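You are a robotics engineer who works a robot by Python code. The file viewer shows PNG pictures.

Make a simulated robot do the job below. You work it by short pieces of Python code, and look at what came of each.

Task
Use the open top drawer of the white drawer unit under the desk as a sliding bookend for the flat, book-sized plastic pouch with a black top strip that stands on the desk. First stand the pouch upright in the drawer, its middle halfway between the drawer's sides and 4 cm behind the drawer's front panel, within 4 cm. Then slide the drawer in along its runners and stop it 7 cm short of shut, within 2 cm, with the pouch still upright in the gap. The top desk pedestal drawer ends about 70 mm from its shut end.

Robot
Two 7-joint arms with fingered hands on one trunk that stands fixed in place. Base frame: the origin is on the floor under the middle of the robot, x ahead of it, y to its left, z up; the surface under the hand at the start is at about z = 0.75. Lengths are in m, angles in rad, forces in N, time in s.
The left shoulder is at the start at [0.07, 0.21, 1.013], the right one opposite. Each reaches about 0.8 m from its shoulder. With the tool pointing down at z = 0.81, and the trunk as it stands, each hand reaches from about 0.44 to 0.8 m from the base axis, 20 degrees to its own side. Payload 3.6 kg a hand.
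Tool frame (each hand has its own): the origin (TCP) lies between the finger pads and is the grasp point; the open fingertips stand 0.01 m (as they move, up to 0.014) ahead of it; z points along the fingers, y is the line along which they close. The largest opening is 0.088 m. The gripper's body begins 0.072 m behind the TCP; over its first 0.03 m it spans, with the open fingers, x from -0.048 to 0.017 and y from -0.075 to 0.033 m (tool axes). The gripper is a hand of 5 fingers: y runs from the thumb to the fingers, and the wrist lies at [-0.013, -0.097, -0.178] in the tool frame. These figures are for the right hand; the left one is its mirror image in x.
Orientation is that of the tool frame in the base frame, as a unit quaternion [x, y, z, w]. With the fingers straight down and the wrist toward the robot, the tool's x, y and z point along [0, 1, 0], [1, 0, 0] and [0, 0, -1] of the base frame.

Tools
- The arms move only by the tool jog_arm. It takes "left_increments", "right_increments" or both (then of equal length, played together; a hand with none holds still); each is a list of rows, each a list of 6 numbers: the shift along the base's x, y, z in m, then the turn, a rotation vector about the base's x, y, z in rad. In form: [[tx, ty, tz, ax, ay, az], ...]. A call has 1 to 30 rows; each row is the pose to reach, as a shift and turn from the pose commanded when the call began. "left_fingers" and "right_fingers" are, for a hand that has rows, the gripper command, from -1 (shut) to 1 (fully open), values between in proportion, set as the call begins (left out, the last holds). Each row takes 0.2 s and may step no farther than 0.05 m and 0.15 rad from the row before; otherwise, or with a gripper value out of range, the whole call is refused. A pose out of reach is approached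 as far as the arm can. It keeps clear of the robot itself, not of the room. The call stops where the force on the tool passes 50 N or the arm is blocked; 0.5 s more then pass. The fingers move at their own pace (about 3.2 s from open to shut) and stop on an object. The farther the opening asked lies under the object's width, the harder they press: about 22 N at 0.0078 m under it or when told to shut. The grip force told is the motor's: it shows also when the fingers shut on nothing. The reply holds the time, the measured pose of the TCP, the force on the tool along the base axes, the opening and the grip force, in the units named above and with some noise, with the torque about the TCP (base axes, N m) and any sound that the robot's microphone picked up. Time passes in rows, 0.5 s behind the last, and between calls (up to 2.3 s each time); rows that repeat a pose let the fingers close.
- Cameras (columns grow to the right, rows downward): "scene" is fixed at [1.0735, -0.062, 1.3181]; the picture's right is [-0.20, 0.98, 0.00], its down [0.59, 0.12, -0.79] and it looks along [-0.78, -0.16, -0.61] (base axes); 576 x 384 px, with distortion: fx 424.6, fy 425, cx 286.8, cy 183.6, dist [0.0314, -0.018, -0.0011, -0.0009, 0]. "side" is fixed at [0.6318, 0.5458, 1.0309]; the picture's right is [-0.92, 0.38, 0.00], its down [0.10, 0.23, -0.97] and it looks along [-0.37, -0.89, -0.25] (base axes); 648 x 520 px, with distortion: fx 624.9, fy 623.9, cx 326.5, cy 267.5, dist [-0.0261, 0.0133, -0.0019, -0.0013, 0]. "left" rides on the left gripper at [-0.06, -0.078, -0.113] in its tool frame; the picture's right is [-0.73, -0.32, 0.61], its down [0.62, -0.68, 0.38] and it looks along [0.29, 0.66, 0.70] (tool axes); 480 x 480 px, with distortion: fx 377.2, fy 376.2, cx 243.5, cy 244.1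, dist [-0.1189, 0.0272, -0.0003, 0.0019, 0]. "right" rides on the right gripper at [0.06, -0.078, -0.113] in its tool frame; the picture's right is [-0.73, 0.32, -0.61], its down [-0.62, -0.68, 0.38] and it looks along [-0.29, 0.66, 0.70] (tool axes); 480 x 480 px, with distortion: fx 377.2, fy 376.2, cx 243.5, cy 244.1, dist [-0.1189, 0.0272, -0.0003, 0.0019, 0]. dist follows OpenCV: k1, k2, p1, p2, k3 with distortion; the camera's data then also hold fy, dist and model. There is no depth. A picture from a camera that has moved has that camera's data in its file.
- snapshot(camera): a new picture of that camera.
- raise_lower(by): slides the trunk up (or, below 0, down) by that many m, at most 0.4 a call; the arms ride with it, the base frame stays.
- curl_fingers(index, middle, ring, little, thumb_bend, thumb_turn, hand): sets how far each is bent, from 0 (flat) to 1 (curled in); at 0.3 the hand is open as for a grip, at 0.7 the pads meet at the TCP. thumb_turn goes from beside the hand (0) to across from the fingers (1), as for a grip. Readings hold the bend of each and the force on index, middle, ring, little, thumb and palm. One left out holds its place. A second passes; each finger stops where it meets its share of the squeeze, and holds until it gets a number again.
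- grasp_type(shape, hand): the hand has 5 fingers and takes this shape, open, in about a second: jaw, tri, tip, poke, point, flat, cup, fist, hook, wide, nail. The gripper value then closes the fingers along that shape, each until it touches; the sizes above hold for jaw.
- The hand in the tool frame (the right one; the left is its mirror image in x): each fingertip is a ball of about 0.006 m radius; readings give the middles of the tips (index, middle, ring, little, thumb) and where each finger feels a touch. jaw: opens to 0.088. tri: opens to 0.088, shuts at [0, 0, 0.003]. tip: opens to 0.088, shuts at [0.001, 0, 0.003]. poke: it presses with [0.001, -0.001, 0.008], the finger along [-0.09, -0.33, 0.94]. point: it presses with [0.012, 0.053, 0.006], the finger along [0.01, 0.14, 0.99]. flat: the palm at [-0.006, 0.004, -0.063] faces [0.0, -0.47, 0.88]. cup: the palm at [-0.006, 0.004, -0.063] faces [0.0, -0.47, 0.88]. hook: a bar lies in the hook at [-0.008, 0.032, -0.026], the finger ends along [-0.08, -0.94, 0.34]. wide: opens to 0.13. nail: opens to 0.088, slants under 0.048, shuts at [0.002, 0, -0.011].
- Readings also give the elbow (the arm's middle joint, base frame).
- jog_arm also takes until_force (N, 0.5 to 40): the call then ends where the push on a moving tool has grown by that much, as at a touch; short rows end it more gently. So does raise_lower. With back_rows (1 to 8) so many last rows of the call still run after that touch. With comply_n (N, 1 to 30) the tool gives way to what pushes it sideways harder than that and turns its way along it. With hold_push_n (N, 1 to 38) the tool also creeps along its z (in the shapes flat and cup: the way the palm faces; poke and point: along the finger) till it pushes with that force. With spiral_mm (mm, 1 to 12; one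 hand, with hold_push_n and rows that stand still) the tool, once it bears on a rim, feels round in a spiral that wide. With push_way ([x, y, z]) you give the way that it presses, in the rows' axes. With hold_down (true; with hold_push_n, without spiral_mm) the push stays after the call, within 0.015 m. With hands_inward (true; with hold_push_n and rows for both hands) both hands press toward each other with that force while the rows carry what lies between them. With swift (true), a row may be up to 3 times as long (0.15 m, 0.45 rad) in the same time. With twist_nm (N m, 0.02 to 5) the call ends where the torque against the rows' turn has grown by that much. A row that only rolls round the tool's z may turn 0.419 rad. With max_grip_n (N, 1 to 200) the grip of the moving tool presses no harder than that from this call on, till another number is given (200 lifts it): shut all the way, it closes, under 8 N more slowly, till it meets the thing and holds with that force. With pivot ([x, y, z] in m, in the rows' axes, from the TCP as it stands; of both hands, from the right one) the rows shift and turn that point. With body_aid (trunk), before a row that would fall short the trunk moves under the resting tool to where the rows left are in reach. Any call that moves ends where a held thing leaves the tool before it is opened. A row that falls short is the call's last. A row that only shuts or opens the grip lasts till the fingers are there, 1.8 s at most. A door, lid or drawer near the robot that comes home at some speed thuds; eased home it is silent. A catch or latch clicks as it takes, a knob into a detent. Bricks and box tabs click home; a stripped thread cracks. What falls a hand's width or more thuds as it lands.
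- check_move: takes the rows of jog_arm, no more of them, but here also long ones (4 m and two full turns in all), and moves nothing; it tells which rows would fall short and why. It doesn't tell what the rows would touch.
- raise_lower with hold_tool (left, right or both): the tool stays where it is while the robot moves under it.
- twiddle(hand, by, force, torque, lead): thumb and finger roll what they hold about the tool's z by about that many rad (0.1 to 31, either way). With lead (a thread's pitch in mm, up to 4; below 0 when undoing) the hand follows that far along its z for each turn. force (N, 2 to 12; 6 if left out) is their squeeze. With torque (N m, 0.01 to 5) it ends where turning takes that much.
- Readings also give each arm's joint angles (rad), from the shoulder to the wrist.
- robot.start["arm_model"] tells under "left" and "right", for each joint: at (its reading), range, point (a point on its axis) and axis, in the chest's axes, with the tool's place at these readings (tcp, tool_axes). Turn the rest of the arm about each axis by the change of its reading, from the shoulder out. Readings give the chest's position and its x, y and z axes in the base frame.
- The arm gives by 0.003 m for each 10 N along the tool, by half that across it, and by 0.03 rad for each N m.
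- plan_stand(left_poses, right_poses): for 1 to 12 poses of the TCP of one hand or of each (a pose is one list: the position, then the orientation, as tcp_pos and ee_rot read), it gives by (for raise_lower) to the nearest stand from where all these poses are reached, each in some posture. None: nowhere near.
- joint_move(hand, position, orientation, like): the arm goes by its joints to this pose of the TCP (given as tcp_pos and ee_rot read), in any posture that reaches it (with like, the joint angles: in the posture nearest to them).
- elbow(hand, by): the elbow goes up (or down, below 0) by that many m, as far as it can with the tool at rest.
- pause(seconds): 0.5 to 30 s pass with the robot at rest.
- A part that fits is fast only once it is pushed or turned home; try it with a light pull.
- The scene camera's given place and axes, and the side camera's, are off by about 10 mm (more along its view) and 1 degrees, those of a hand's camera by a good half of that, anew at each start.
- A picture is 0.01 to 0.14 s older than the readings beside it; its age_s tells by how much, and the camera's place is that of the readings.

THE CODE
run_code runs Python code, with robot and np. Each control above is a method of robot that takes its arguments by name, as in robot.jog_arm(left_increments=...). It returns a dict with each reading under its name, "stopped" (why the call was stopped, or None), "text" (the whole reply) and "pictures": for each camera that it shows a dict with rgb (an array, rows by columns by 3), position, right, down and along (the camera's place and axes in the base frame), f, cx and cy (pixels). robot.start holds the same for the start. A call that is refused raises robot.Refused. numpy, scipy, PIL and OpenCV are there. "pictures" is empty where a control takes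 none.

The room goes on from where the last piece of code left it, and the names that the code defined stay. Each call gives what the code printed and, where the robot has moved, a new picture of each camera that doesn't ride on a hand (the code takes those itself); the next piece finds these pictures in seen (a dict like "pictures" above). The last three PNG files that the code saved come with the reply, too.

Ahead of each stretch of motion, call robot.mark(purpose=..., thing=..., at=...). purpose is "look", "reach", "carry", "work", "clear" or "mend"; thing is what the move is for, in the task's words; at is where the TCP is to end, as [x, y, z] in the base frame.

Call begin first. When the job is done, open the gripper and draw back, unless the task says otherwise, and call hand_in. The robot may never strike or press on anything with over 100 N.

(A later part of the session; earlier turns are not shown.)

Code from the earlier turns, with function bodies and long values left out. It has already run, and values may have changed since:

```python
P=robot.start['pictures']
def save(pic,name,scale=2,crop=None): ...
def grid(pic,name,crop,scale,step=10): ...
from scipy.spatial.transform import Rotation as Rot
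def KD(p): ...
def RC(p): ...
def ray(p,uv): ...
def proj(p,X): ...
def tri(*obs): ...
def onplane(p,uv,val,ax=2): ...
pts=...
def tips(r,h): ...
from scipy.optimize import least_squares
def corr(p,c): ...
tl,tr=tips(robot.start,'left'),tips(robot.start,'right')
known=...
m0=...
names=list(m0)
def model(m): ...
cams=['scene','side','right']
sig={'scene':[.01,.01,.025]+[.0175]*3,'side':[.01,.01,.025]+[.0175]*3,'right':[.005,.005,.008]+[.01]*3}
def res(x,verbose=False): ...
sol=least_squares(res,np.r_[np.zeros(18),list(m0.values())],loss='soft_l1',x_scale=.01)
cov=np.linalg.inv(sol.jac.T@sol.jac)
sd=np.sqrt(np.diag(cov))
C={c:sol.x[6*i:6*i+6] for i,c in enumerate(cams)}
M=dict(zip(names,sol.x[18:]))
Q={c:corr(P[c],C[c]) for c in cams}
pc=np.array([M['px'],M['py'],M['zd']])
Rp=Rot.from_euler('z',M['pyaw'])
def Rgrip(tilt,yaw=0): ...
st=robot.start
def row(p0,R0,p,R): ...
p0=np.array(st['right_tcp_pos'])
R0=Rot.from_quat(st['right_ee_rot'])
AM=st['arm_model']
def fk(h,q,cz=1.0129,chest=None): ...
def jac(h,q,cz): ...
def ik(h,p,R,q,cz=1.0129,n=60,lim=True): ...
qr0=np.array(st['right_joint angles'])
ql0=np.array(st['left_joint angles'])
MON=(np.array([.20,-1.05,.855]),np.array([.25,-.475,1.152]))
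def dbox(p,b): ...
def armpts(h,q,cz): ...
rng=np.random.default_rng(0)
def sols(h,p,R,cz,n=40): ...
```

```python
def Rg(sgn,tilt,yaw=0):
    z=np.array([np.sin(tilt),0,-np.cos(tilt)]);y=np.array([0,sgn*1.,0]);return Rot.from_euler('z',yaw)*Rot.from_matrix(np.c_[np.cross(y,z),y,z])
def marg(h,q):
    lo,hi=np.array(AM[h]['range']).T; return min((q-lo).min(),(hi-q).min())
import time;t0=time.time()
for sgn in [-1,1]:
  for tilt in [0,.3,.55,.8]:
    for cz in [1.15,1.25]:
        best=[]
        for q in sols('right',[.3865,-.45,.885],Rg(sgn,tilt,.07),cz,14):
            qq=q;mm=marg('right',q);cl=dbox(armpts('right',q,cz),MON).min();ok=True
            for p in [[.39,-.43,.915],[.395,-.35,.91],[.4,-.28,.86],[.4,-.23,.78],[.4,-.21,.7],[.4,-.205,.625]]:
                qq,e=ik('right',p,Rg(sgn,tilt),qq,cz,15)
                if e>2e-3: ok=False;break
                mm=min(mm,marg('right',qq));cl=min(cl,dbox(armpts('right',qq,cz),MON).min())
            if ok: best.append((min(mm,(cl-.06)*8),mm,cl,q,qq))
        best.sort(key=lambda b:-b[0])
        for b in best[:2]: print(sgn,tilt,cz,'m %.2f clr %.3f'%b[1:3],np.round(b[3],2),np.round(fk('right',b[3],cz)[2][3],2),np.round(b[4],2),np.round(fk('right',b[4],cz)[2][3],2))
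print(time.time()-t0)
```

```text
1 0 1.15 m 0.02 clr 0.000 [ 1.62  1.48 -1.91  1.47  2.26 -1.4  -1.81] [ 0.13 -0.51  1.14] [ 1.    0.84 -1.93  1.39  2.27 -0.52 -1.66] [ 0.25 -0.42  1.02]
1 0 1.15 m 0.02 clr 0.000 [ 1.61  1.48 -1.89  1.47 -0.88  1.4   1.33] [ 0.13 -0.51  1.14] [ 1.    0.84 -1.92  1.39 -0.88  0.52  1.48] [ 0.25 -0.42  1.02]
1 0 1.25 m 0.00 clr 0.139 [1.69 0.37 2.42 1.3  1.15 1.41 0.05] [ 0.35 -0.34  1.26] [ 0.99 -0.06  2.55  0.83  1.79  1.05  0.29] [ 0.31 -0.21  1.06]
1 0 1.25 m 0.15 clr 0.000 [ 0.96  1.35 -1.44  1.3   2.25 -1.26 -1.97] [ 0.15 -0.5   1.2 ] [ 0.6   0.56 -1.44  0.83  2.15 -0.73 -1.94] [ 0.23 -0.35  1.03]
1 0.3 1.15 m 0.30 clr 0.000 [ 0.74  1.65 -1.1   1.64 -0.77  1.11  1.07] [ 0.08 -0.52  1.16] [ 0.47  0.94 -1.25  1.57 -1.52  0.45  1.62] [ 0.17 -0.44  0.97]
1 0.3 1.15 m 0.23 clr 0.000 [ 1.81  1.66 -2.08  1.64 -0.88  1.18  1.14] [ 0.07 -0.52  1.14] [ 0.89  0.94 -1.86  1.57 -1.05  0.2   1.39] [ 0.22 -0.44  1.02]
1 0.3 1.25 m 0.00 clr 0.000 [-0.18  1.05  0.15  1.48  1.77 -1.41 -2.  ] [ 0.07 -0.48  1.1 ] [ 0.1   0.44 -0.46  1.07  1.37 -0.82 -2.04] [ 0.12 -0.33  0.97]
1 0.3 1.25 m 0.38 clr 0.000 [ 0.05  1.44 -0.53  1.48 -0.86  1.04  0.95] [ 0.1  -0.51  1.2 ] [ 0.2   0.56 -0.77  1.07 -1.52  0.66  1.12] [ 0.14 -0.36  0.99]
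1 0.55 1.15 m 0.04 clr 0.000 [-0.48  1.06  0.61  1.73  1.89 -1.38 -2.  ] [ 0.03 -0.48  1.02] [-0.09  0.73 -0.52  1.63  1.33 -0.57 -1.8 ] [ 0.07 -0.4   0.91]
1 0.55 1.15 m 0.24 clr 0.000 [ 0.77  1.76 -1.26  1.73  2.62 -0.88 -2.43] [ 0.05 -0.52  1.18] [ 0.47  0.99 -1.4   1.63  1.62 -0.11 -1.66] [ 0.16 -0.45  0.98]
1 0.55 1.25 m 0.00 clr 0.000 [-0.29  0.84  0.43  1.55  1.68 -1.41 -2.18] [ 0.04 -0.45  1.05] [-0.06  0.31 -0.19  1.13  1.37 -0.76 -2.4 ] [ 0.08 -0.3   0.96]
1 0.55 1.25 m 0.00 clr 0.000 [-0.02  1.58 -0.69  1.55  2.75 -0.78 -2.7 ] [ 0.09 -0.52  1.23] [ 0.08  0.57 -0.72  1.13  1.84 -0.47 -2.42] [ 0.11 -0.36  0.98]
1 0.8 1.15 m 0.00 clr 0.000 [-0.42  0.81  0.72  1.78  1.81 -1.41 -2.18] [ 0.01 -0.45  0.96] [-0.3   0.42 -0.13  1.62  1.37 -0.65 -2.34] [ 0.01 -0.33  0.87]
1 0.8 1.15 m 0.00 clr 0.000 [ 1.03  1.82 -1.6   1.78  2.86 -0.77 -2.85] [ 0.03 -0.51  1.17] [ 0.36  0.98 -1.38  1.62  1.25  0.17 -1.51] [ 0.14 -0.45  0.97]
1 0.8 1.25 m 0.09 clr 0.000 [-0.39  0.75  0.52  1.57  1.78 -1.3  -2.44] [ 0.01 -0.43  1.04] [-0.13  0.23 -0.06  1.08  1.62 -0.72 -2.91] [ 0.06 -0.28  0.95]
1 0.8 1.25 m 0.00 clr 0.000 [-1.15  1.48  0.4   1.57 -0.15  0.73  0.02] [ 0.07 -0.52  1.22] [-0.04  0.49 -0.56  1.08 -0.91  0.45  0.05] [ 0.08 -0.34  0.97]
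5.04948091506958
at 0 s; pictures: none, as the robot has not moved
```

```python
def ik2(h,p,R,q0,cz,wq=.02,wc=1):
    lo,hi=np.array(AM[h]['range']).T; q0=np.clip(q0,lo+1e-3,hi-1e-3)
    def f(q):
        T,Rc,pp,a=fk(h,q,cz); ap=np.concatenate([np.linspace(pp[1],pp[3],6),np.linspace(pp[3],pp[4],3),np.linspace(pp[4],pp[5],8),np.linspace(pp[5],T,5)])
        return np.r_[(T-p)*100,(Rc*R.inv()).as_rotvec()*30,np.maximum(0,.5-(q-lo))*.3,np.maximum(0,.5-(hi-q))*.3,wq*(q-q0),wc*4*max(0,.12-dbox(ap,MON).min())]
    s=least_squares(f,q0,bounds=(lo,hi),max_nfev=60); return s.x,np.linalg.norm(s.fun[:6])/100
t0=time.time()
path=[[.3865,-.45,.96],[.3865,-.45,.885],[.395,-.35,.90],[.4,-.29,.83],[.4,-.24,.75],[.4,-.205,.625],[.4,-.205,.70]]
for tilt in [.3,.55,.8,1.1]:
  for cz in [1.15,1.25,1.35]:
    q=np.array([.3,0,.6,2,-.9,-1,.4]); print(tilt,cz)
    for i,p in enumerate(path):
        q,e=ik2('right',np.array(p),Rg(-1,tilt,.07*(i<2)),q,cz)
        print('   ',p,'e %.3f m %.2f clr %.2f'%(e,marg('right',q),dbox(armpts('right',q,cz),MON).min()),np.round(q,2),np.round(fk('right',q,cz)[2][3],2))
print(time.time()-t0)
```

```text
0.06 -0.15  0.95]
0.3 1.35
    [0.3865, -0.45, 0.96] e 0.000 m 0.09 clr 0.11 [-0.02 -0.11  0.61  2.04 -0.41 -1.33  0.93] [ 0.09 -0.19  1.04]
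    [0.3865, -0.45, 0.885] e 0.000 m 0.27 clr 0.11 [-0.13 -0.01  0.49  1.82 -0.39 -1.14  1.19] [ 0.06 -0.22  1.04]
    [0.395, -0.35, 0.9] e 0.000 m 0.12 clr 0.18 [-0.16 -0.16  0.26  1.93 -0.66 -1.3   1.4 ] [ 0.05 -0.17  1.05]
    [0.4, -0.29, 0.83] e 0.000 m 0.19 clr 0.23 [-0.17 -0.13  0.07  1.68 -0.78 -1.22  1.73] [ 0.05 -0.17  1.05]
    [0.4, -0.24, 0.75] e 0.000 m 0.27 clr 0.27 [-0.08 -0.09 -0.1   1.29 -0.86 -1.15  2.1 ] [ 0.07 -0.18  1.04]
    [0.4, -0.205, 0.625] e 0.024 m 0.16 clr 0.30 [ 0.36 -0.11 -0.5   0.2  -0.85 -0.85  2.84] [ 0.2  -0.16  1.07]
    [0.4, -0.205, 0.7] e 0.034 m 0.00 clr 0.31 [ 0.49 -0.19 -0.38  0.03 -0.97 -0.92  2.86] [ 0.23 -0.14  1.1 ]
0.55 1.15
    [0.3865, -0.45, 0.96] e 0.027 m 0.00 clr 0.07 [ 1.16 -0.4   1.4   2.38 -0.62 -1.41 -0.19] [ 0.34 -0.12  1.04]
    [0.3865, -0.45, 0.885] e 0.000 m 0.00 clr 0.09 [ 0.37 -0.36  0.95  2.36 -0.34 -1.41  0.46] [ 0.19 -0.12  0.88]
    [0.395, -0.35, 0.9] e 0.016 m 0.00 clr 0.16 [ 0.01 -0.4   0.38  2.47 -0.66 -1.41  0.97] [ 0.1  -0.1   0.86]
    [0.4, -0.29, 0.83] e 0.000 m 0.00 clr 0.22 [-0.21 -0.28  0.07  2.34 -0.78 -1.41  1.38] [ 0.04 -0.13  0.86]
    [0.4, -0.24, 0.75] e 0.000 m 0.12 clr 0.26 [-0.31 -0.22 -0.09  2.1  -0.9  -1.3   1.74] [ 0.01 -0.14  0.86]
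    [0.4, -0.205, 0.625] e 0.000 m 0.26 clr 0.30 [-0.26 -0.12 -0.2   1.62 -0.99 -1.15  2.21] [ 0.02 -0.17  0.85]
    [0.4, -0.205, 0.7] e 0.000 m 0.16 clr 0.30 [-0.31 -0.2  -0.18  1.91 -0.98 -1.25  1.96] [ 0.01 -0.14  0.86]
0.55 1.25
    [0.3865, -0.45, 0.96] e 0.000 m 0.00 clr 0.09 [ 0.08 -0.18  0.74  2.31 -0.24 -1.41  0.8 ] [ 0.12 -0.17  0.95]
    [0.3865, -0.45, 0.885] e 0.000 m 0.21 clr 0.09 [-0.22  0.03  0.53  2.14 -0.19 -1.21  1.22] [ 0.03 -0.23  0.95]
    [0.395, -0.35, 0.9] e 0.000 m 0.08 clr 0.17 [-0.23 -0.15  0.24  2.27 -0.57 -1.33  1.4 ] [ 0.03 -0.17  0.95]
    [0.4, -0.29, 0.83] e 0.000 m 0.19 clr 0.22 [-0.31 -0.13  0.03  2.07 -0.76 -1.23  1.73] [ 0.01 -0.17  0.95]
    [0.4, -0.24, 0.75] e 0.000 m 0.27 clr 0.26 [-0.29 -0.1  -0.12  1.76 -0.91 -1.15  2.07] [ 0.01 -0.18  0.95]
    [0.4, -0.205, 0.625] e 0.000 m 0.34 clr 0.30 [-0.08 -0.06 -0.27  1.1  -1.07 -1.01  2.61] [ 0.07 -0.18  0.94]
    [0.4, -0.205, 0.7] e 0.000 m 0.29 clr 0.31 [-0.22 -0.09 -0.22  1.51 -1.   -1.12  2.3 ] [ 0.03 -0.18  0.95]
0.55 1.35
    [0.3865, -0.45, 0.96] e 0.000 m 0.29 clr 0.09 [-0.25  0.04  0.5   2.08 -0.21 -1.13  1.28] [ 0.02 -0.24  1.05]
    [0.3865, -0.45, 0.885] e 0.000 m 0.50 clr 0.09 [-0.3   0.1   0.41  1.84 -0.28 -0.91  1.49] [ 0.01 -0.25  1.05]
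    [0.395, -0.35, 0.9] e 0.000 m 0.30 clr 0.17 [-0.32 -0.02  0.16  1.97 -0.61 -1.11  1.73] [ 0.   -0.21  1.05]
    [0.4, -0.29, 0.83] e 0.000 m 0.36 clr 0.22 [-0.28 -0.01 -0.04  1.7  -0.81 -1.06  2.07] [ 0.01 -0.2   1.05]
    [0.4, -0.24, 0.75] e 0.000 m 0.39 clr 0.26 [-0.15  0.   -0.23  1.29 -0.97 -1.02  2.46] [ 0.05 -0.2   1.04]
    [0.4, -0.205, 0.625] e 0.033 m 0.00 clr 0.31 [ 0.18 -0.17  0.05  0.43 -1.57 -0.74  3.  ] [ 0.15 -0.16  1.06]
    [0.4, -0.205, 0.7] e 0.000 m 0.27 clr 0.31 [-0.01 -0.08 -0.26  0.91 -1.14 -0.96  2.73] [ 0.09 -0.18  1.04]
0.8 1.15
    [0.3865, -0.45, 0.96] e 0.015 m 0.00 clr 0.08 [ 0.5  -0.4   1.05  2.49 -0.18 -1.41  0.42] [ 0.22 -0.11  0.9 ]
    [0.3865, -0.45, 0.885] e 0.000 m 0.13 clr 0.08 [-0.18 -0.    0.66  2.38 -0.01 -1.26  1.19] [ 0.04 -0.23  0.84]
    [0.395, -0.35, 0.9] e 0.004 m 0.00 clr 0.16 [-0.21 -0.14  0.25  2.51 -0.5  -1.36  1.4 ] [ 0.03 -0.17  0.85]
    [0.4, -0.29, 0.83] e 0.000 m 0.16 clr 0.21 [-0.38 -0.12 -0.01  2.36 -0.75 -1.21  1.75] [-0.01 -0.17  0.86]
    [0.4, -0.24, 0.75] e 0.000 m 0.29 clr 0.26 [-0.42 -0.08 -0.17  2.09 -0.97 -1.12  2.11] [-0.03 -0.18  0.86]
    [0.4, -0.205, 0.625] e 0.000 m 0.35 clr 0.30 [-0.31 -0.05 -0.27  1.57 -1.18 -1.02  2.6 ] [ 0.   -0.19  0.85]
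    [0.4, -0.205, 0.7] e 0.000 m 0.31 clr 0.30 [-0.38 -0.08 -0.26  1.88 -1.1  -1.1   2.33] [-0.02 -0.18  0.86]
0.8 1.25
    [0.3865, -0.45, 0.96] e 0.000 m 0.19 clr 0.08 [-0.3   0.08  0.58  2.33 -0.03 -1.16  1.35] [ 0.   -0.25  0.95]
    [0.3865, -0.45, 0.885] e 0.000 m 0.38 clr 0.08 [-0.4   0.1   0.49  2.13 -0.13 -0.9   1.52] [-0.02 -0.25  0.96]
    [0.395, -0.35, 0.9] e 0.000 m 0.24 clr 0.16 [-0.41 -0.01  0.16  2.27 -0.56 -1.1   1.78] [-0.03 -0.21  0.96]
    [0.4, -0.29, 0.83] e 0.000 m 0.38 clr 0.21 [-0.42  0.   -0.06  2.04 -0.84 -1.03  2.12] [-0.03 -0.21  0.96]
    [0.4, -0.24, 0.75] e 0.000 m 0.40 clr 0.26 [-0.35  0.01 -0.22  1.71 -1.07 -1.01  2.48] [-0.01 -0.21  0.95]
    [0.4, -0.205, 0.625] e 0.004 m 0.00 clr 0.31 [-0.13 -0.17 -0.07  1.01 -1.57 -0.8   3.  ] [ 0.06 -0.16  0.95]
    [0.4, -0.205, 0.7] e 0.000 m 0.31 clr 0.31 [-0.27 -0.06 -0.26  1.45 -1.23 -0.98  2.69] [ 0.01 -0.19  0.95]
0.8 1.35
    [0.3865, -0.45, 0.96] e 0.000 m 0.46 clr 0.08 [-0.4   0.09  0.47  2.05 -0.17 -0.82  1.55] [-0.03 -0.25  1.06]
    [0.3865, -0.45, 0.885] e 0.000 m 0.50 clr 0.08 [-0.39  0.1   0.41  1.79 -0.32 -0.59  1.73] [-0.02 -0.25  1.06]
    [0.395, -0.35, 0.9] e 0.000 m 0.50 clr 0.16 [-0.43  0.09  0.07  1.94 -0.73 -0.9   2.15] [-0.03 -0.24  1.06]
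    [0.4, -0.29, 0.83] e 0.000 m 0.49 clr 0.21 [-0.34  0.09 -0.14  1.65 -1.   -0.91  2.51] [-0.01 -0.23  1.05]
    [0.4, -0.24, 0.75] e 0.000 m 0.12 clr 0.26 [-0.2  -0.03 -0.18  1.2  -1.32 -0.85  2.88] [ 0.04 -0.19  1.04]
    [0.4, -0.205, 0.625] e 0.071 m 0.00 clr 0.30 [ 0.   -0.16  0.04  0.74 -1.57 -0.68  3.  ] [ 0.1  -0.16  1.05]
    [0.4, -0.205, 0.7] e 0.020 m 0.00 clr 0.30 [-0.09 -0.17 -0.04  0.94 -1.57 -0.77  3.  ] [ 0.07 -0.16  1.05]
1.1 1.15
    [0.3865, -0.45, 0.96] e 0.000 m 0.02 clr 0.06 [-0.45  0.32  0.63  2.5   0.07 -1.1   1.76] [-0.03 -0.32  0.88]
    [0.3865, -0.45, 0.885] e 0.000 m 0.18 clr 0.06 [-0.5   0.17  0.55  2.33 -0.05 -0.81  1.74] [-0.05 -0.28  0.88]
    [0.395, -0.35, 0.9] e 0.000 m 0.02 clr 0.15 [-0.46  0.03  0.18  2.49 -0.55 -1.03  1.91] [-0.04 -0.22  0.86]
    [0.4, -0.29, 0.83] e 0.000 m 0.23 clr 0.20 [-0.51  0.05 -0.09  2.29 -0.94 -0.97  2.29] [-0.05 -0.22  0.87]
    [0.4, -0.24, 0.75] e 0.000 m 0.37 clr 0.26 [-0.48  0.01 -0.23  1.98 -1.24 -0.94  2.64] [-0.05 -0.21  0.86]
    [0.4, -0.205, 0.625] e 0.019 m 0.00 clr 0.30 [-0.35 -0.13 -0.17  1.49 -1.57 -0.82  3.  ] [-0.01 -0.17  0.86]
    [0.4, -0.205, 0.7] e 0.000 m 0.15 clr 0.30 [-0.42 -0.03 -0.3   1.75 -1.41 -0.96  2.85] [-0.03 -0.19  0.86]
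1.1 1.25
    [0.3865, -0.45, 0.96] e 0.000 m 0.25 clr 0.06 [-0.48  0.09  0.55  2.27 -0.04 -0.72  1.65] [-0.05 -0.25  0.97]
    [0.3865, -0.45, 0.885] e 0.000 m 0.48 clr 0.06 [-0.5   0.09  0.47  2.03 -0.25 -0.48  1.87] [-0.05 -0.25  0.97]
    [0.395, -0.35, 0.9] e 0.000 m 0.33 clr 0.15 [-0.54  0.09  0.1   2.19 -0.81 -0.8   2.32] [-0.06 -0.24  0.97]
    [0.4, -0.29, 0.83] e 0.000 m 0.35 clr 0.20 [-0.49  0.02 -0.07  1.93 -1.19 -0.78  2.65] [-0.05 -0.21  0.97]
    [0.4, -0.24, 0.75] e 0.003 m 0.00 clr 0.26 [-0.4  -0.11 -0.09  1.57 -1.57 -0.74  3.  ] [-0.02 -0.17  0.96]
    [0.4, -0.205, 0.625] e 0.073 m 0.00 clr 0.31 [-0.24 -0.17 -0.05  1.23 -1.57 -0.71  3.  ] [ 0.03 -0.16  0.95]
    [0.4, -0.205, 0.7] e 0.032 m 0.00 clr 0.30 [-0.33 -0.14 -0.14  1.42 -1.57 -0.79  3.  ] [ 0.   -0.16  0.95]
1.1 1.35
    [0.3865, -0.45, 0.96] e 0.000 m 0.48 clr 0.06 [-0.49  0.08  0.46  1.95 -0.33 -0.41  1.93] [-0.05 -0.25  1.07]
    [0.3865, -0.45, 0.885] e 0.000 m 0.49 clr 0.06 [-0.42  0.09  0.41  1.65 -0.86 -0.22  2.44] [-0.03 -0.25  1.06]
    [0.395, -0.35, 0.9] e 0.000 m 0.35 clr 0.15 [-0.47 -0.03  0.16  1.81 -1.17 -0.53  2.66] [-0.04 -0.21  1.06]
    [0.4, -0.29, 0.83] e 0.010 m 0.00 clr 0.20 [-0.37 -0.11  0.08  1.53 -1.57 -0.57  3.  ] [-0.01 -0.18  1.06]
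    [0.4, -0.24, 0.75] e 0.056 m 0.00 clr 0.25 [-0.27 -0.14  0.01  1.31 -1.57 -0.65  3.  ] [ 0.02 -0.17  1.05]
    [0.4, -0.205, 0.625] e 0.132 m 0.00 clr 0.29 [-0.12 -0.17  0.06  0.98 -1.57 -0.6   3.  ] [ 0.06 -0.16  1.05]
    [0.4, -0.205, 0.7] e 0.087 m 0.00 clr 0.28 [-0.21 -0.17 -0.02  1.16 -1.57 -0.68  3.  ] [ 0.04 -0.16  1.05]
5.454929828643799
at 0 s; pictures: none, as the robot has not moved
```

```python
def ik3(h,p,R,q0,cz,ey):
    lo,hi=np.array(AM[h]['range']).T
    def f(q):
        T,Rc,pp,a=fk(h,q,cz); return np.r_[(T-p)*100,(Rc*R.inv()).as_rotvec()*30,(pp[3][1]-ey)*5]
    s=least_squares(f,q0,max_nfev=60); return s.x,np.linalg.norm(s.fun[:6])/100
for tilt in [.6,.7]:
  q=np.array([-.3,.05,.5,2.1,-.2,-1,1.4])
  for p,cz,ey in [([.37,-.45,.98],1.28,-.24),([.38,-.45,.892],1.28,-.24),([.385,-.43,.915],1.28,-.23),([.395,-.35,.91],1.28,-.21),([.4,-.27,.87],1.28,-.2),([.4,-.205,.83],1.28,-.2),([.4,-.205,.78],1.28,-.2),([.4,-.205,.632],1.1,-.2),([.4,-.205,.632],1.15,-.2),([.36,-.205,.7],1.1,-.2)]:
    q,e=ik3('right',np.array(p),Rg(-1,tilt,.07*(p[1]<-.4)),q,cz,ey); print(tilt,p,cz,round(e,4),np.round(q,2),round(marg('right',q),2),np.round(fk('right',q,cz)[2][3],2))
cz=1.28
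for pp_ in [[.37,-.45,.98],[.39,-.44,1.0]]:
  qg,e=ik3('right',np.array(pp_),Rg(-1,.68,.07),np.array([-.3,.05,.5,2.1,-.2,-1,1.4]),cz,-.23); print(qg)
  for s in np.linspace(0,1,11):
    q=qr0+(qg-qr0)*s;T,R,pp,a=fk('right',q,cz); print(round(s,1),np.round(T,3),'wrist',np.round(pp[5],2),'elbow',np.round(pp[3],2),'clr',round(dbox(armpts('right',q,cz),MON).min(),3))
```

```text
0.6 [0.37, -0.45, 0.98] 1.28 0.0 [-0.22  0.05  0.6   2.34 -0.1  -1.38  1.17] 0.04 [ 0.03 -0.24  0.98]
0.6 [0.38, -0.45, 0.892] 1.28 0.0 [-0.31  0.05  0.5   2.1  -0.18 -1.07  1.34] 0.34 [ 0.   -0.24  0.98]
0.6 [0.385, -0.43, 0.915] 1.28 0.0 [-0.29  0.02  0.47  2.18 -0.22 -1.16  1.33] 0.25 [ 0.01 -0.23  0.98]
0.6 [0.395, -0.35, 0.91] 1.28 0.0 [-0.31 -0.01  0.16  2.22 -0.54 -1.28  1.61] 0.13 [ 0.   -0.21  0.98]
0.6 [0.4, -0.27, 0.87] 1.28 0.0 [-0.33 -0.02 -0.11  2.09 -0.78 -1.31  1.89] 0.1 [-0.   -0.2   0.98]
0.6 [0.4, -0.205, 0.83] 1.28 0.0 [-0.28 -0.   -0.33  1.91 -0.9  -1.37  2.14] 0.04 [ 0.01 -0.2   0.98]
0.6 [0.4, -0.205, 0.78] 1.28 0.0 [-0.26 -0.   -0.32  1.72 -0.93 -1.26  2.28] 0.15 [ 0.02 -0.2   0.98]
0.6 [0.4, -0.205, 0.632] 1.1 0.0 [-0.28 -0.   -0.33  1.84 -0.91 -1.33  2.19] 0.08 [ 0.01 -0.2   0.8 ]
0.6 [0.4, -0.205, 0.632] 1.15 0.0 [-0.25 -0.   -0.32  1.65 -0.94 -1.23  2.33] 0.19 [ 0.02 -0.2   0.85]
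0.6 [0.36, -0.205, 0.7] 1.1 0.0 [-0.41  0.   -0.36  2.17 -0.94 -1.46  2.04] -0.05 [-0.03 -0.2   0.81]
0.7 [0.37, -0.45, 0.98] 1.28 0.0 [-0.29  0.05  0.61  2.35 -0.05 -1.25  1.25] 0.17 [ 0.01 -0.24  0.98]
0.7 [0.38, -0.45, 0.892] 1.28 0.0 [-0.36  0.05  0.5   2.09 -0.15 -0.94  1.42] 0.42 [-0.01 -0.24  0.99]
0.7 [0.385, -0.43, 0.915] 1.28 0.0 [-0.35  0.02  0.47  2.18 -0.19 -1.04  1.41] 0.33 [-0.01 -0.23  0.98]
0.7 [0.395, -0.35, 0.91] 1.28 0.0 [-0.37 -0.01  0.16  2.22 -0.56 -1.16  1.71] 0.25 [-0.01 -0.21  0.98]
0.7 [0.4, -0.27, 0.87] 1.28 0.0 [-0.38 -0.02 -0.11  2.09 -0.82 -1.2   2.  ] 0.22 [-0.02 -0.2   0.98]
0.7 [0.4, -0.205, 0.83] 1.28 0.0 [-0.32 -0.   -0.33  1.9  -0.97 -1.27  2.25] 0.14 [-0.   -0.2   0.98]
0.7 [0.4, -0.205, 0.78] 1.28 0.0 [-0.3  -0.   -0.32  1.71 -1.01 -1.18  2.4 ] 0.24 [ 0.01 -0.2   0.98]
0.7 [0.4, -0.205, 0.632] 1.1 0.0 [-0.32 -0.   -0.32  1.83 -0.98 -1.24  2.3 ] 0.18 [ 0.  -0.2  0.8]
0.7 [0.4, -0.205, 0.632] 1.15 0.0 [-0.28 -0.   -0.32  1.63 -1.03 -1.15  2.45] 0.27 [ 0.01 -0.2   0.85]
0.7 [0.36, -0.205, 0.7] 1.1 0.0 [-0.46  0.   -0.36  2.16 -1.   -1.35  2.15] 0.06 [-0.04 -0.2   0.81]
[-0.2502  0.0109  0.626   2.3464 -0.0579 -1.2701  1.1906]
0.0 [ 0.366 -0.43   1.314] wrist [ 0.27 -0.44  1.49] elbow [-0.01 -0.48  1.4 ] clr 0.204
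0.1 [ 0.408 -0.407  1.279] wrist [ 0.31 -0.42  1.45] elbow [ 0.04 -0.5   1.37] clr 0.214
0.2 [ 0.443 -0.381  1.248] wrist [ 0.33 -0.41  1.42] elbow [ 0.08 -0.52  1.32] clr 0.2
0.3 [ 0.472 -0.356  1.222] wrist [ 0.35 -0.39  1.38] elbow [ 0.11 -0.51  1.26] clr 0.138
0.4 [ 0.494 -0.338  1.2  ] wrist [ 0.36 -0.38  1.34] elbow [ 0.13 -0.5   1.2 ] clr 0.078
0.5 [ 0.509 -0.332  1.18 ] wrist [ 0.36 -0.38  1.31] elbow [ 0.13 -0.48  1.14] clr 0.027
0.6 [ 0.514 -0.339  1.157] wrist [ 0.35 -0.37  1.27] elbow [ 0.13 -0.44  1.09] clr 0.039
0.7 [ 0.508 -0.359  1.126] wrist [ 0.33 -0.37  1.23] elbow [ 0.11 -0.4   1.04] clr 0.072
0.8 [ 0.485 -0.389  1.086] wrist [ 0.31 -0.37  1.19] elbow [ 0.08 -0.35  1.  ] clr 0.106
0.9 [ 0.44  -0.422  1.035] wrist [ 0.28 -0.37  1.15] elbow [ 0.05 -0.29  0.98] clr 0.107
1.0 [ 0.37 -0.45  0.98] wrist [ 0.24 -0.36  1.11] elbow [ 0.02 -0.23  0.98] clr 0.071
[-0.1545  0.0142  0.5836  2.3601 -0.1196 -1.3634  1.1744]
0.0 [ 0.366 -0.43   1.314] wrist [ 0.27 -0.44  1.49] elbow [-0.01 -0.48  1.4 ] clr 0.204
0.1 [ 0.406 -0.409  1.28 ] wrist [ 0.31 -0.42  1.46] elbow [ 0.04 -0.5   1.37] clr 0.213
0.2 [ 0.442 -0.385  1.25 ] wrist [ 0.33 -0.41  1.42] elbow [ 0.08 -0.52  1.32] clr 0.201
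0.3 [ 0.471 -0.361  1.226] wrist [ 0.35 -0.39  1.38] elbow [ 0.11 -0.51  1.26] clr 0.139
0.4 [ 0.494 -0.343  1.206] wrist [ 0.35 -0.38  1.35] elbow [ 0.13 -0.5   1.2 ] clr 0.08
0.5 [ 0.509 -0.335  1.189] wrist [ 0.35 -0.37  1.31] elbow [ 0.14 -0.48  1.15] clr 0.028
0.6 [ 0.516 -0.34   1.168] wrist [ 0.35 -0.37  1.28] elbow [ 0.14 -0.44  1.09] clr 0.04
0.7 [ 0.512 -0.358  1.141] wrist [ 0.34 -0.36  1.24] elbow [ 0.13 -0.4   1.04] clr 0.075
0.8 [ 0.492 -0.385  1.103] wrist [ 0.32 -0.36  1.21] elbow [ 0.1  -0.35  1.01] clr 0.112
0.9 [ 0.453 -0.415  1.055] wrist [ 0.29 -0.36  1.17] elbow [ 0.08 -0.29  0.98] clr 0.122
1.0 [ 0.39 -0.44  1.  ] wrist [ 0.26 -0.35  1.13] elbow [ 0.05 -0.23  0.97] clr 0.093
at 0 s; pictures: none, as the robot has not moved
```

```python
print([onplane(Q['side'],uv,-0.478,1) for uv in [(303,30.5),(315,31),(309,203),(320.5,202)]])
for cz in [1.35,1.39]:
 for pp_,ey in [([.38,-.45,.98],-.24),([.38,-.42,1.0],-.23),([.38,-.38,1.0],-.22),([.36,-.42,.98],-.23),([.36,-.44,.97],-.23)]:
  qg,e=ik3('right',np.array(pp_),Rg(-1,.68,.07),np.array([-.3,.05,.5,2.1,-.2,-1,1.4]),cz,ey)
  cl=[dbox(armpts('right',qr0+(qg-qr0)*s,cz),MON).min() for s in np.linspace(0,1,21)]
  Ts=np.array([fk('right',qr0+(qg-qr0)*s,cz)[0] for s in np.linspace(0,1,21)]); d=(Ts[-1]-Ts[0])/np.linalg.norm(Ts[-1]-Ts[0])
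  dev=np.linalg.norm(np.cross(Ts-Ts[0],d),axis=1).max()
  L=armpts('left',ql0,cz); dl=min(np.linalg.norm(armpts('right',qr0+(qg-qr0)*s,cz)[:,None]-L[None],axis=2).min() for s in np.linspace(0,1,21))
  print(cz,pp_,np.round(qg,2),'dev %.3f left %.2f'%(dev,dl),np.round(cl[8:],3))
```

```text
[array([ 0.2541, -0.478 ,  1.1476]), array([ 0.2331, -0.478 ,  1.1477]), array([ 0.2448, -0.478 ,  0.8625]), array([ 0.2231, -0.478 ,  0.8631])]
1.35 [0.38, -0.45, 0.98] [-0.34  0.05  0.52  2.14 -0.14 -1.03  1.37] dev 0.182 left 0.31 [0.141 0.112 0.085 0.062 0.049 0.05  0.066 0.084 0.098 0.106 0.11  0.1
 0.079]
1.35 [0.38, -0.42, 1.0] [-0.35  0.03  0.45  2.25 -0.21 -1.12  1.41] dev 0.175 left 0.30 [0.137 0.107 0.08  0.06  0.052 0.061 0.079 0.1   0.119 0.131 0.135 0.122
 0.099]
1.35 [0.38, -0.38, 1.0] [-0.39  0.    0.31  2.3  -0.34 -1.15  1.51] dev 0.162 left 0.30 [0.13  0.1   0.074 0.057 0.057 0.073 0.094 0.118 0.14  0.16  0.166 0.151
 0.126]
1.35 [0.36, -0.42, 0.98] [-0.45  0.03  0.44  2.24 -0.21 -1.03  1.46] dev 0.183 left 0.30 [0.134 0.105 0.078 0.057 0.051 0.061 0.082 0.102 0.119 0.13  0.128 0.111
 0.084]
1.35 [0.36, -0.44, 0.97] [-0.42  0.02  0.51  2.17 -0.15 -0.98  1.4 ] dev 0.189 left 0.30 [0.136 0.106 0.079 0.057 0.048 0.055 0.075 0.093 0.106 0.113 0.111 0.096
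 0.07 ]
1.39 [0.38, -0.45, 0.98] [-0.36  0.06  0.48  2.02 -0.18 -0.9   1.44] dev 0.186 left 0.32 [0.178 0.148 0.12  0.095 0.075 0.065 0.067 0.081 0.095 0.102 0.107 0.099
 0.079]
1.39 [0.38, -0.42, 1.0] [-0.39  0.03  0.41  2.13 -0.26 -0.99  1.48] dev 0.179 left 0.31 [0.173 0.143 0.115 0.091 0.075 0.071 0.079 0.097 0.115 0.128 0.133 0.121
 0.099]
1.39 [0.38, -0.38, 1.0] [-0.42  0.01  0.29  2.18 -0.39 -1.02  1.6 ] dev 0.167 left 0.31 [0.167 0.137 0.108 0.086 0.074 0.077 0.092 0.115 0.137 0.156 0.164 0.15
 0.126]
1.39 [0.36, -0.42, 0.98] [-0.46  0.03  0.41  2.11 -0.27 -0.9   1.54] dev 0.186 left 0.32 [0.171 0.141 0.113 0.088 0.072 0.068 0.08  0.098 0.115 0.125 0.125 0.109
 0.084]
1.39 [0.36, -0.44, 0.97] [-0.43  0.02  0.47  2.05 -0.2  -0.85  1.47] dev 0.193 left 0.32 [0.172 0.143 0.114 0.089 0.071 0.064 0.073 0.089 0.101 0.109 0.109 0.095
 0.07 ]
at 0 s; pictures: none, as the robot has not moved
```

```python
cz=1.39
for pp_,tl_,yw,ey in [([.42,-.34,1.03],.68,.07,-.22),([.42,-.36,1.05],.8,.3,-.22),([.44,-.38,1.08],.9,.3,-.22),([.44,-.34,1.08],.9,.4,-.22),([.46,-.36,1.12],1.,.3,-.22),([.42,-.36,1.03],.68,-.2,-.22),([.42,-.38,1.03],.75,-.2,-.22),([.42,-.30,1.03],.75,.07,-.22),([.44,-.33,1.08],.9,.07,-.22),([.46,-.33,1.12],1.,.07,-.22)]:
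  qg,e=ik3('right',np.array(pp_),Rg(-1,tl_,yw),np.array([-.3,.05,.5,2.1,-.2,-1,1.4]),cz,ey)
  cl=[dbox(armpts('right',qr0+(qg-qr0)*s,cz),MON).min() for s in np.linspace(0,1,21)]
  Ts=np.array([fk('right',qr0+(qg-qr0)*s,cz)[0] for s in np.linspace(0,1,21)]); d=(Ts[-1]-Ts[0])/np.linalg.norm(Ts[-1]-Ts[0])
  dev=np.linalg.norm(np.cross(Ts-Ts[0],d),axis=1).max()
  L=armpts('left',ql0,cz); dl=min(np.linalg.norm(armpts('right',qr0+(qg-qr0)*s,cz)[:,None]-L[None],axis=2).min() for s in np.linspace(0,1,21))
  print(pp_,tl_,yw,np.round(qg,2),'dev %.3f left %.2f clr %.3f'%(dev,dl,min(cl)))
```

```text
[0.42, -0.34, 1.03] 0.68 0.07 [-0.29  0.02  0.14  2.2  -0.51 -1.21  1.63] dev 0.130 left 0.32 clr 0.075
[0.42, -0.36, 1.05] 0.8 0.3 [-0.35  0.    0.37  2.25 -0.08 -0.96  1.28] dev 0.153 left 0.29 clr 0.078
[0.44, -0.38, 1.08] 0.9 0.3 [-0.26 -0.01  0.46  2.24  0.05 -0.95  1.2 ] dev 0.158 left 0.27 clr 0.078
[0.44, -0.34, 1.08] 0.9 0.4 [-0.31 -0.    0.37  2.28  0.06 -0.94  1.19] dev 0.141 left 0.27 clr 0.079
[0.46, -0.36, 1.12] 1.0 0.3 [-0.21 -0.    0.4   2.29  0.   -0.97  1.29] dev 0.143 left 0.26 clr 0.080
[0.42, -0.36, 1.03] 0.68 -0.2 [-0.2   0.03  0.09  2.13 -0.69 -1.4   1.86] dev 0.133 left 0.33 clr 0.074
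[0.42, -0.38, 1.03] 0.75 -0.2 [-0.23  0.02  0.16  2.12 -0.67 -1.28  1.89] dev 0.145 left 0.33 clr 0.074
[0.42, -0.3, 1.03] 0.75 0.07 [-0.33  0.03 -0.01  2.21 -0.64 -1.2   1.82] dev 0.113 left 0.33 clr 0.075
[0.44, -0.33, 1.08] 0.9 0.07 [-0.29  0.02  0.11  2.28 -0.53 -1.11  1.76] dev 0.119 left 0.30 clr 0.078
[0.46, -0.33, 1.12] 1.0 0.07 [-0.22  0.02  0.12  2.31 -0.52 -1.12  1.75] dev 0.110 left 0.29 clr 0.078
at 0 s; pictures: none, as the robot has not moved
```

```python
def show(r,h='right'):
    print('stopped:',r['stopped'],'t',r.get('t'))
    for k in r:
        if k.startswith(h) or k in('chest position','sound') or not(k.startswith('left') or k.startswith('right') or k in('stopped','text','t','pictures','chest axes')): print('  ',k,r[k])
robot.mark(purpose='reach',thing='plastic pouch',at=[.381,-.45,.893])
r=robot.raise_lower(by=0.38); show(r)
```

```text
stopped: None t 5.2
   right_tcp_pos [0.3686, -0.4324, 1.4254]
   right_ee_rot [0.707, 0.707, -0.001, -0.002]
   right_contact_force [-0.6, -0.3, -0.4]
   right_wrist_torque [0.02, 0.0, -0.04]
   right_gripper_width 0.0879
   right_finger_force 0.0
   right_shape jaw
   right_bend [0.3, 0.3, 0.3, 0.3, 0.3, 0.97]
   right_finger forces [0.1, 0.0, 0.1, 0.0, 0.0, 0.0]
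   right_fingertips [[0.0052, 0.0491, 0.0017], [-0.0087, 0.0504, 0.0031], [-0.0227, 0.05, 0.0004], [-0.0356, 0.0477, -0.0157], [-0.0002, -0.0495, 0.0009]]
   right_joint angles [0.747, 2.091, -0.325, 1.995, 1.988, -1.194, 0.232]
   right_elbow [-0.0104, -0.483, 1.5175]
   trunk travel left (down, up) [-0.929, 0.011]
   chest position [0.0032, -0.0031, 1.3914]
at 5 s; pictures: scene, side
```

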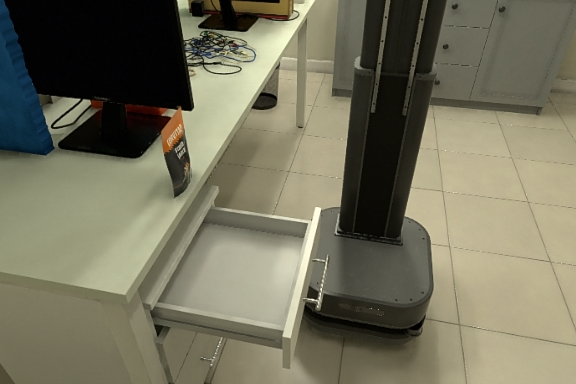

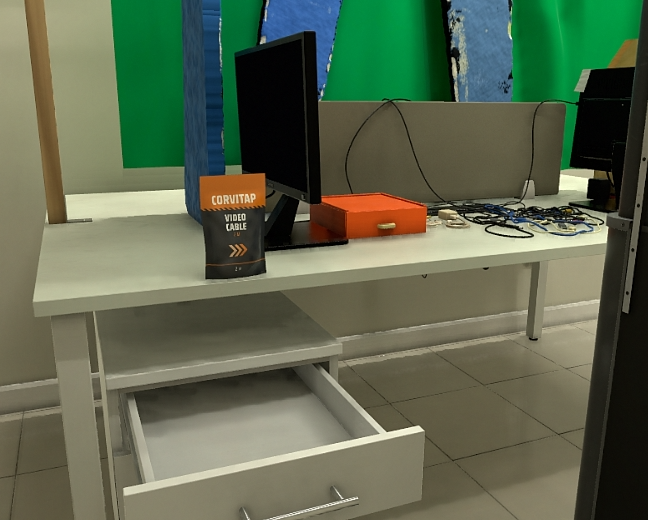

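```python
seen1=seen
save(seen['side'],'a.png',4,(300,130,620,270))
s=robot.snapshot(camera='right'); save(s['pictures']['right'],'b.png',2)
save(seen['scene'],'c.png',4,(0,0,320,170))
```

```text
at 5 s; pictures: a.png, b.png, c.png
```

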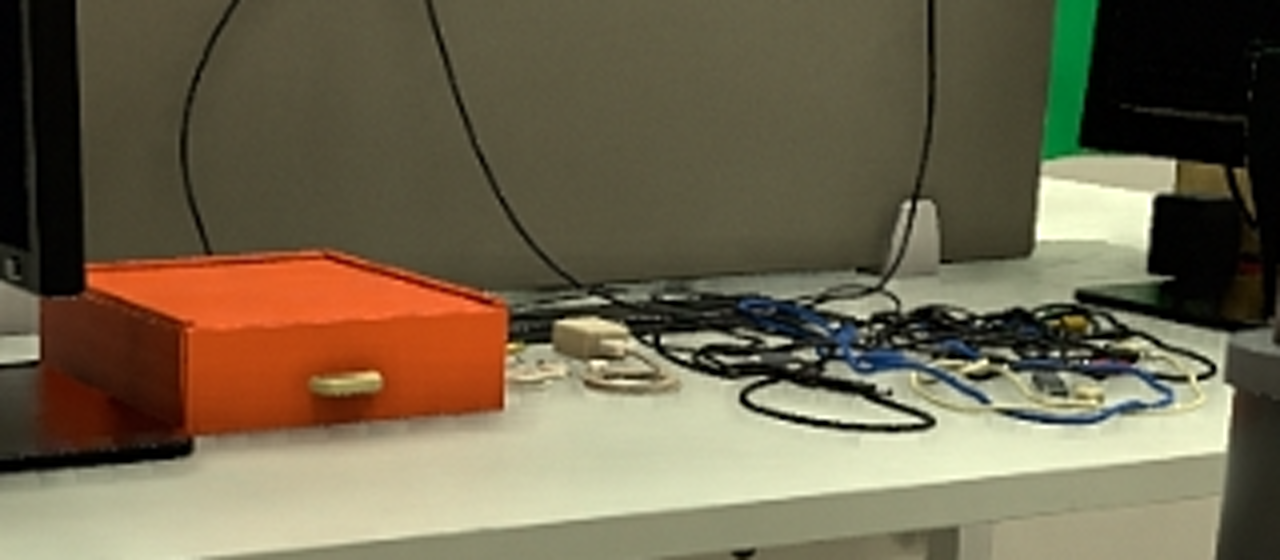

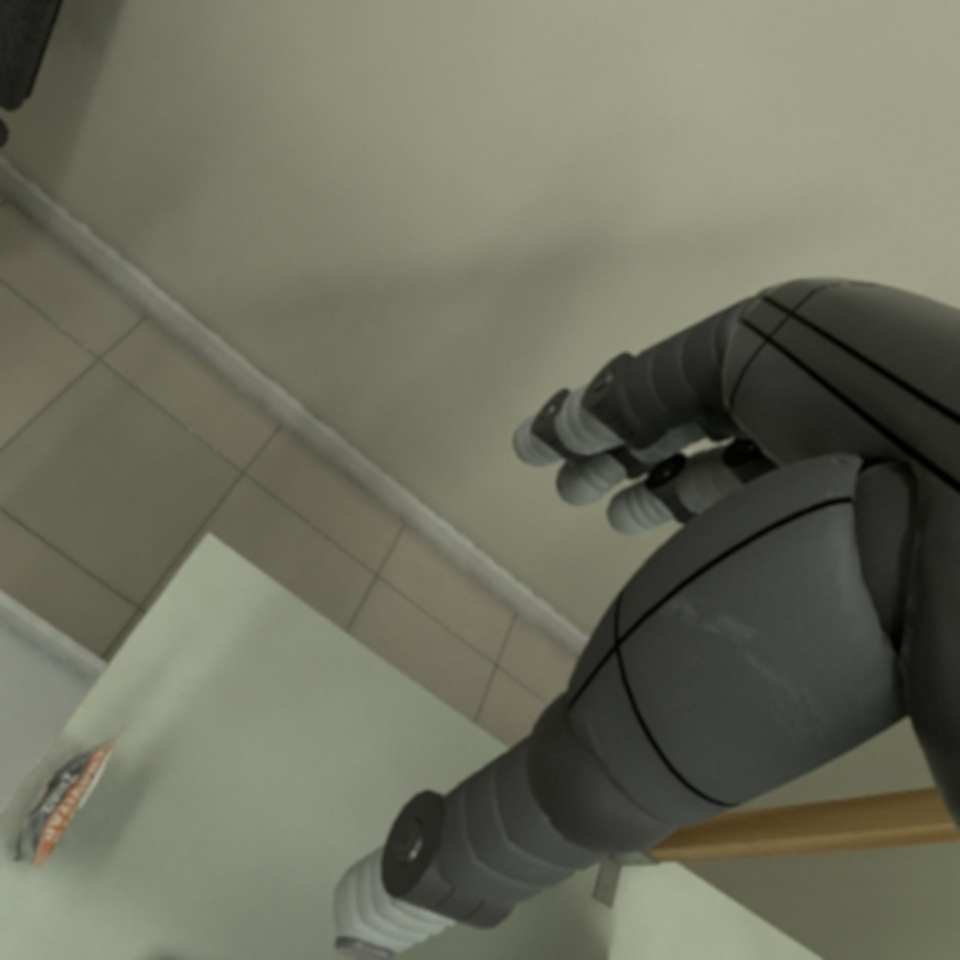

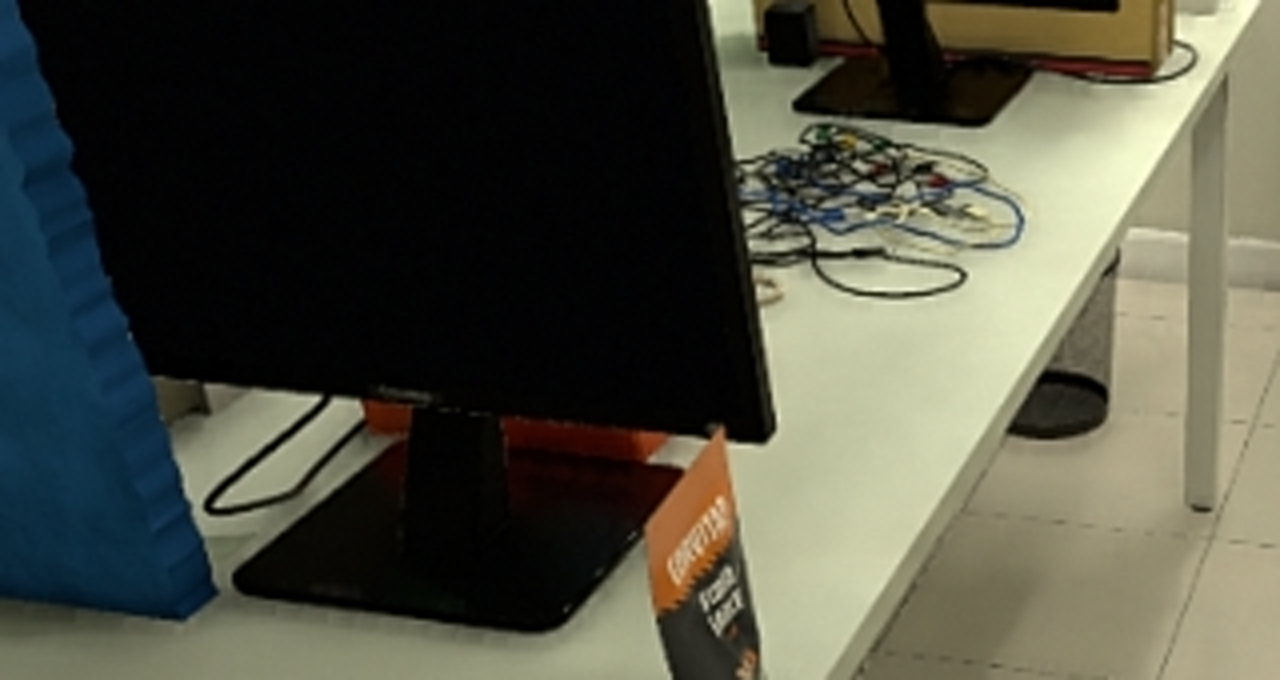

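```python
Rhigh=s['pictures']['right']
TILT=.68
pre=np.array([.385,-.43,1.0]); Rpre=Rg(-1,TILT,.07)
qg,e=ik3('right',pre,Rpre,np.array([-.3,.05,.5,2.1,-.2,-1,1.4]),1.3914,-.23)
cl=[dbox(armpts('right',qr0+(qg-qr0)*u,1.3914),MON).min() for u in np.linspace(0,1,41)]
Ts=np.array([fk('right',qr0+(qg-qr0)*u,1.3914)[0] for u in np.linspace(0,1,41)]); d=(Ts[-1]-Ts[0])/np.linalg.norm(Ts[-1]-Ts[0])
dev=np.linalg.norm(np.cross(Ts-Ts[0],d),axis=1).max()
print(qg,min(cl),dev)
assert min(cl)>.066 and dev<.185
r=robot.joint_move(hand='right',position=list(pre),orientation=list(Rpre.as_quat()),like=list(qg)); show(r)
s=robot.snapshot(camera='right'); Rp2=s['pictures']['right']; grid(Rp2,'b.png',(0,0,480,480),2.5,20); r_pre=r
```

```text
[-0.3531  0.0255  0.4474  2.1039 -0.2276 -0.975   1.4423] 0.07013188311358752 0.1805159817955063
stopped: None t 9.3
   right_tcp_pos [0.3859, -0.4299, 1.0002]
   right_ee_rot [0.942, 0.035, 0.334, -0.012]
   right_contact_force [0.3, 0.7, 0.4]
   right_wrist_torque [0.01, 0.01, 0.0]
   right_gripper_width 0.088
   right_finger_force 0.0
   right_shape jaw
   right_bend [0.3, 0.3, 0.3, 0.3, 0.3, 0.97]
   right_finger forces [0.0, 0.0, 0.2, 0.0, 0.0, 0.0]
   right_fingertips [[0.0052, 0.0491, 0.0017], [-0.0087, 0.0504, 0.0031], [-0.0227, 0.05, 0.0004], [-0.0356, 0.0477, -0.0157], [-0.0002, -0.0495, 0.0009]]
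   right_joint angles [-0.344, -0.016, 0.471, 2.107, -0.225, -0.955, 1.393]
   right_elbow [-0.01, -0.2202, 1.0944]
   trunk travel left (down, up) [-0.929, 0.011]
   chest position [0.0029, -0.0014, 1.3931]
at 9 s; pictures: scene, side, b.png
```

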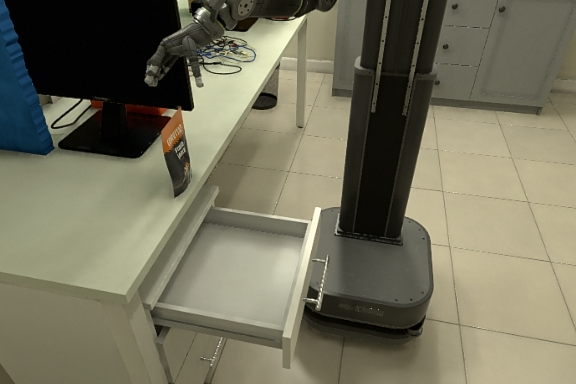

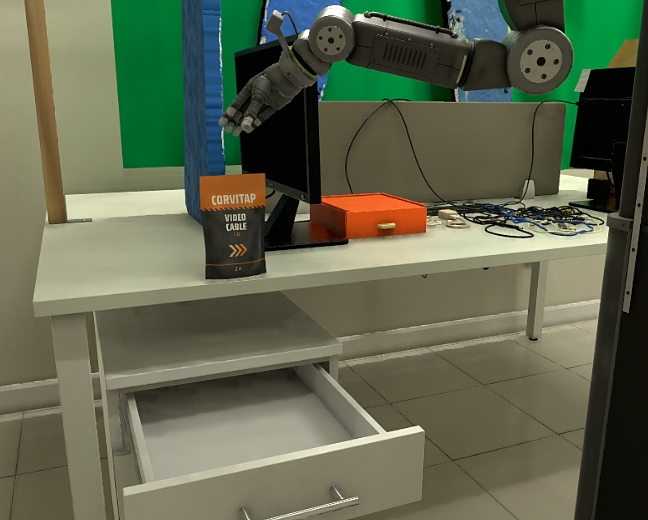

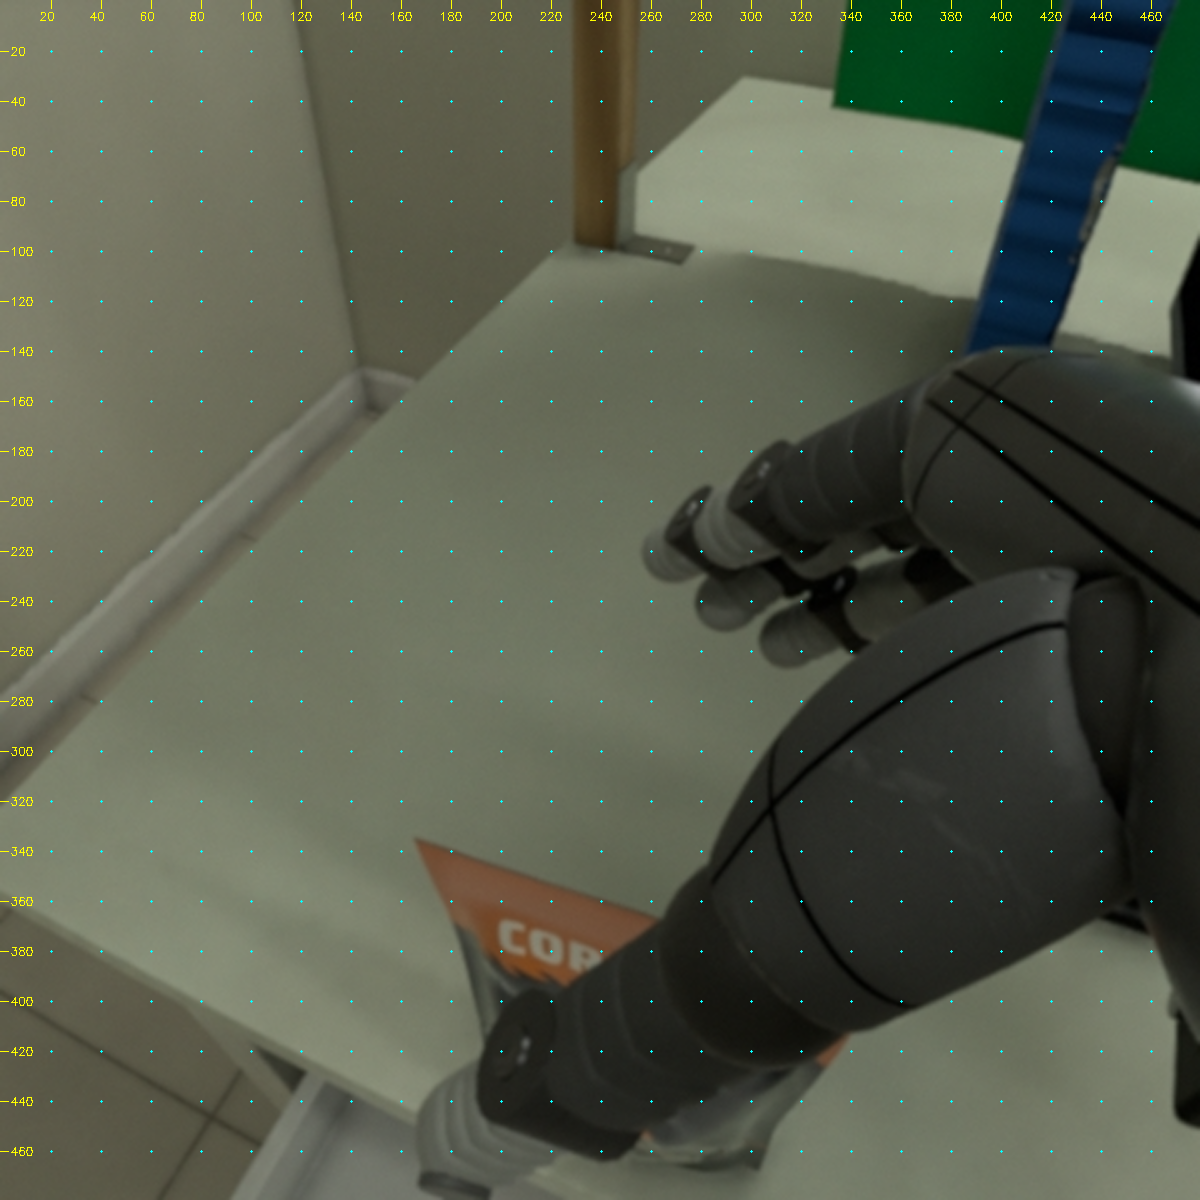

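```python
seen2=seen
pt,ln=model(M)
X=np.array([a for a,b in pt[:5]])
print(X); print(proj(corr(Rp2,C['right']),X)); print(proj(corr(Rhigh,C['right']),X))
tp=tips(r_pre,'right')
for c in ['scene','side']: print(c,proj(Q[c],tp))
grid(seen['scene'],'a.png',(130,30,230,140),9); grid(seen['side'],'b.png',(190,80,290,190),9)
grid(Rhigh,'c.png',(0,340,100,450),8)
G=np.array([.381,-.45,.893])
rows=[row(pre,Rpre,p,R) for p,R in [([.381,-.45,.95],Rpre),(G,Rpre),([.383,-.445,.915],Rpre),([.39,-.36,.915],Rg(-1,TILT,.04)),([.394,-.27,.9],Rg(-1,TILT)),([.394,-.205,.86],Rg(-1,TILT))]]
print(robot.check_move(right_increments=rows)['text'])
```

```text
[[ 0.4408 -0.4458  0.921 ]
 [ 0.3322 -0.4534  0.921 ]
 [ 0.4388 -0.4459  0.7518]
 [ 0.3343 -0.4532  0.7518]
 [ 0.6978 -0.4193  0.7518]]
[[166.3145 337.1268]
 [350.7993 397.3705]
 [192.9617 427.72  ]
 [302.0781 467.4484]
 [-22.2717 344.7615]]
[[ 61.7323 361.4552]
 [ 20.1363 432.4743]
 [ 39.5044 375.2569]
 [  6.088  430.5512]
 [103.2353 265.8415]]
scene [[147.9477  80.1907]
 [150.3176  82.8819]
 [153.6551  83.5033]
 [158.21    77.4123]
 [198.8487  83.9915]]
side [[221.5838 122.0036]
 [227.4769 128.1286]
 [235.108  132.231 ]
 [247.2192 129.3669]
 [244.8333 125.7531]]
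every row is in reach
right fingertips at the last pose, as now bent (base frame): [[0.399, -0.254, 0.862], [0.389, -0.255, 0.852], [0.376, -0.255, 0.846], [0.356, -0.253, 0.85], [0.395, -0.155, 0.859]]
at 9 s; pictures: scene, side, a.png, b.png, c.png
```

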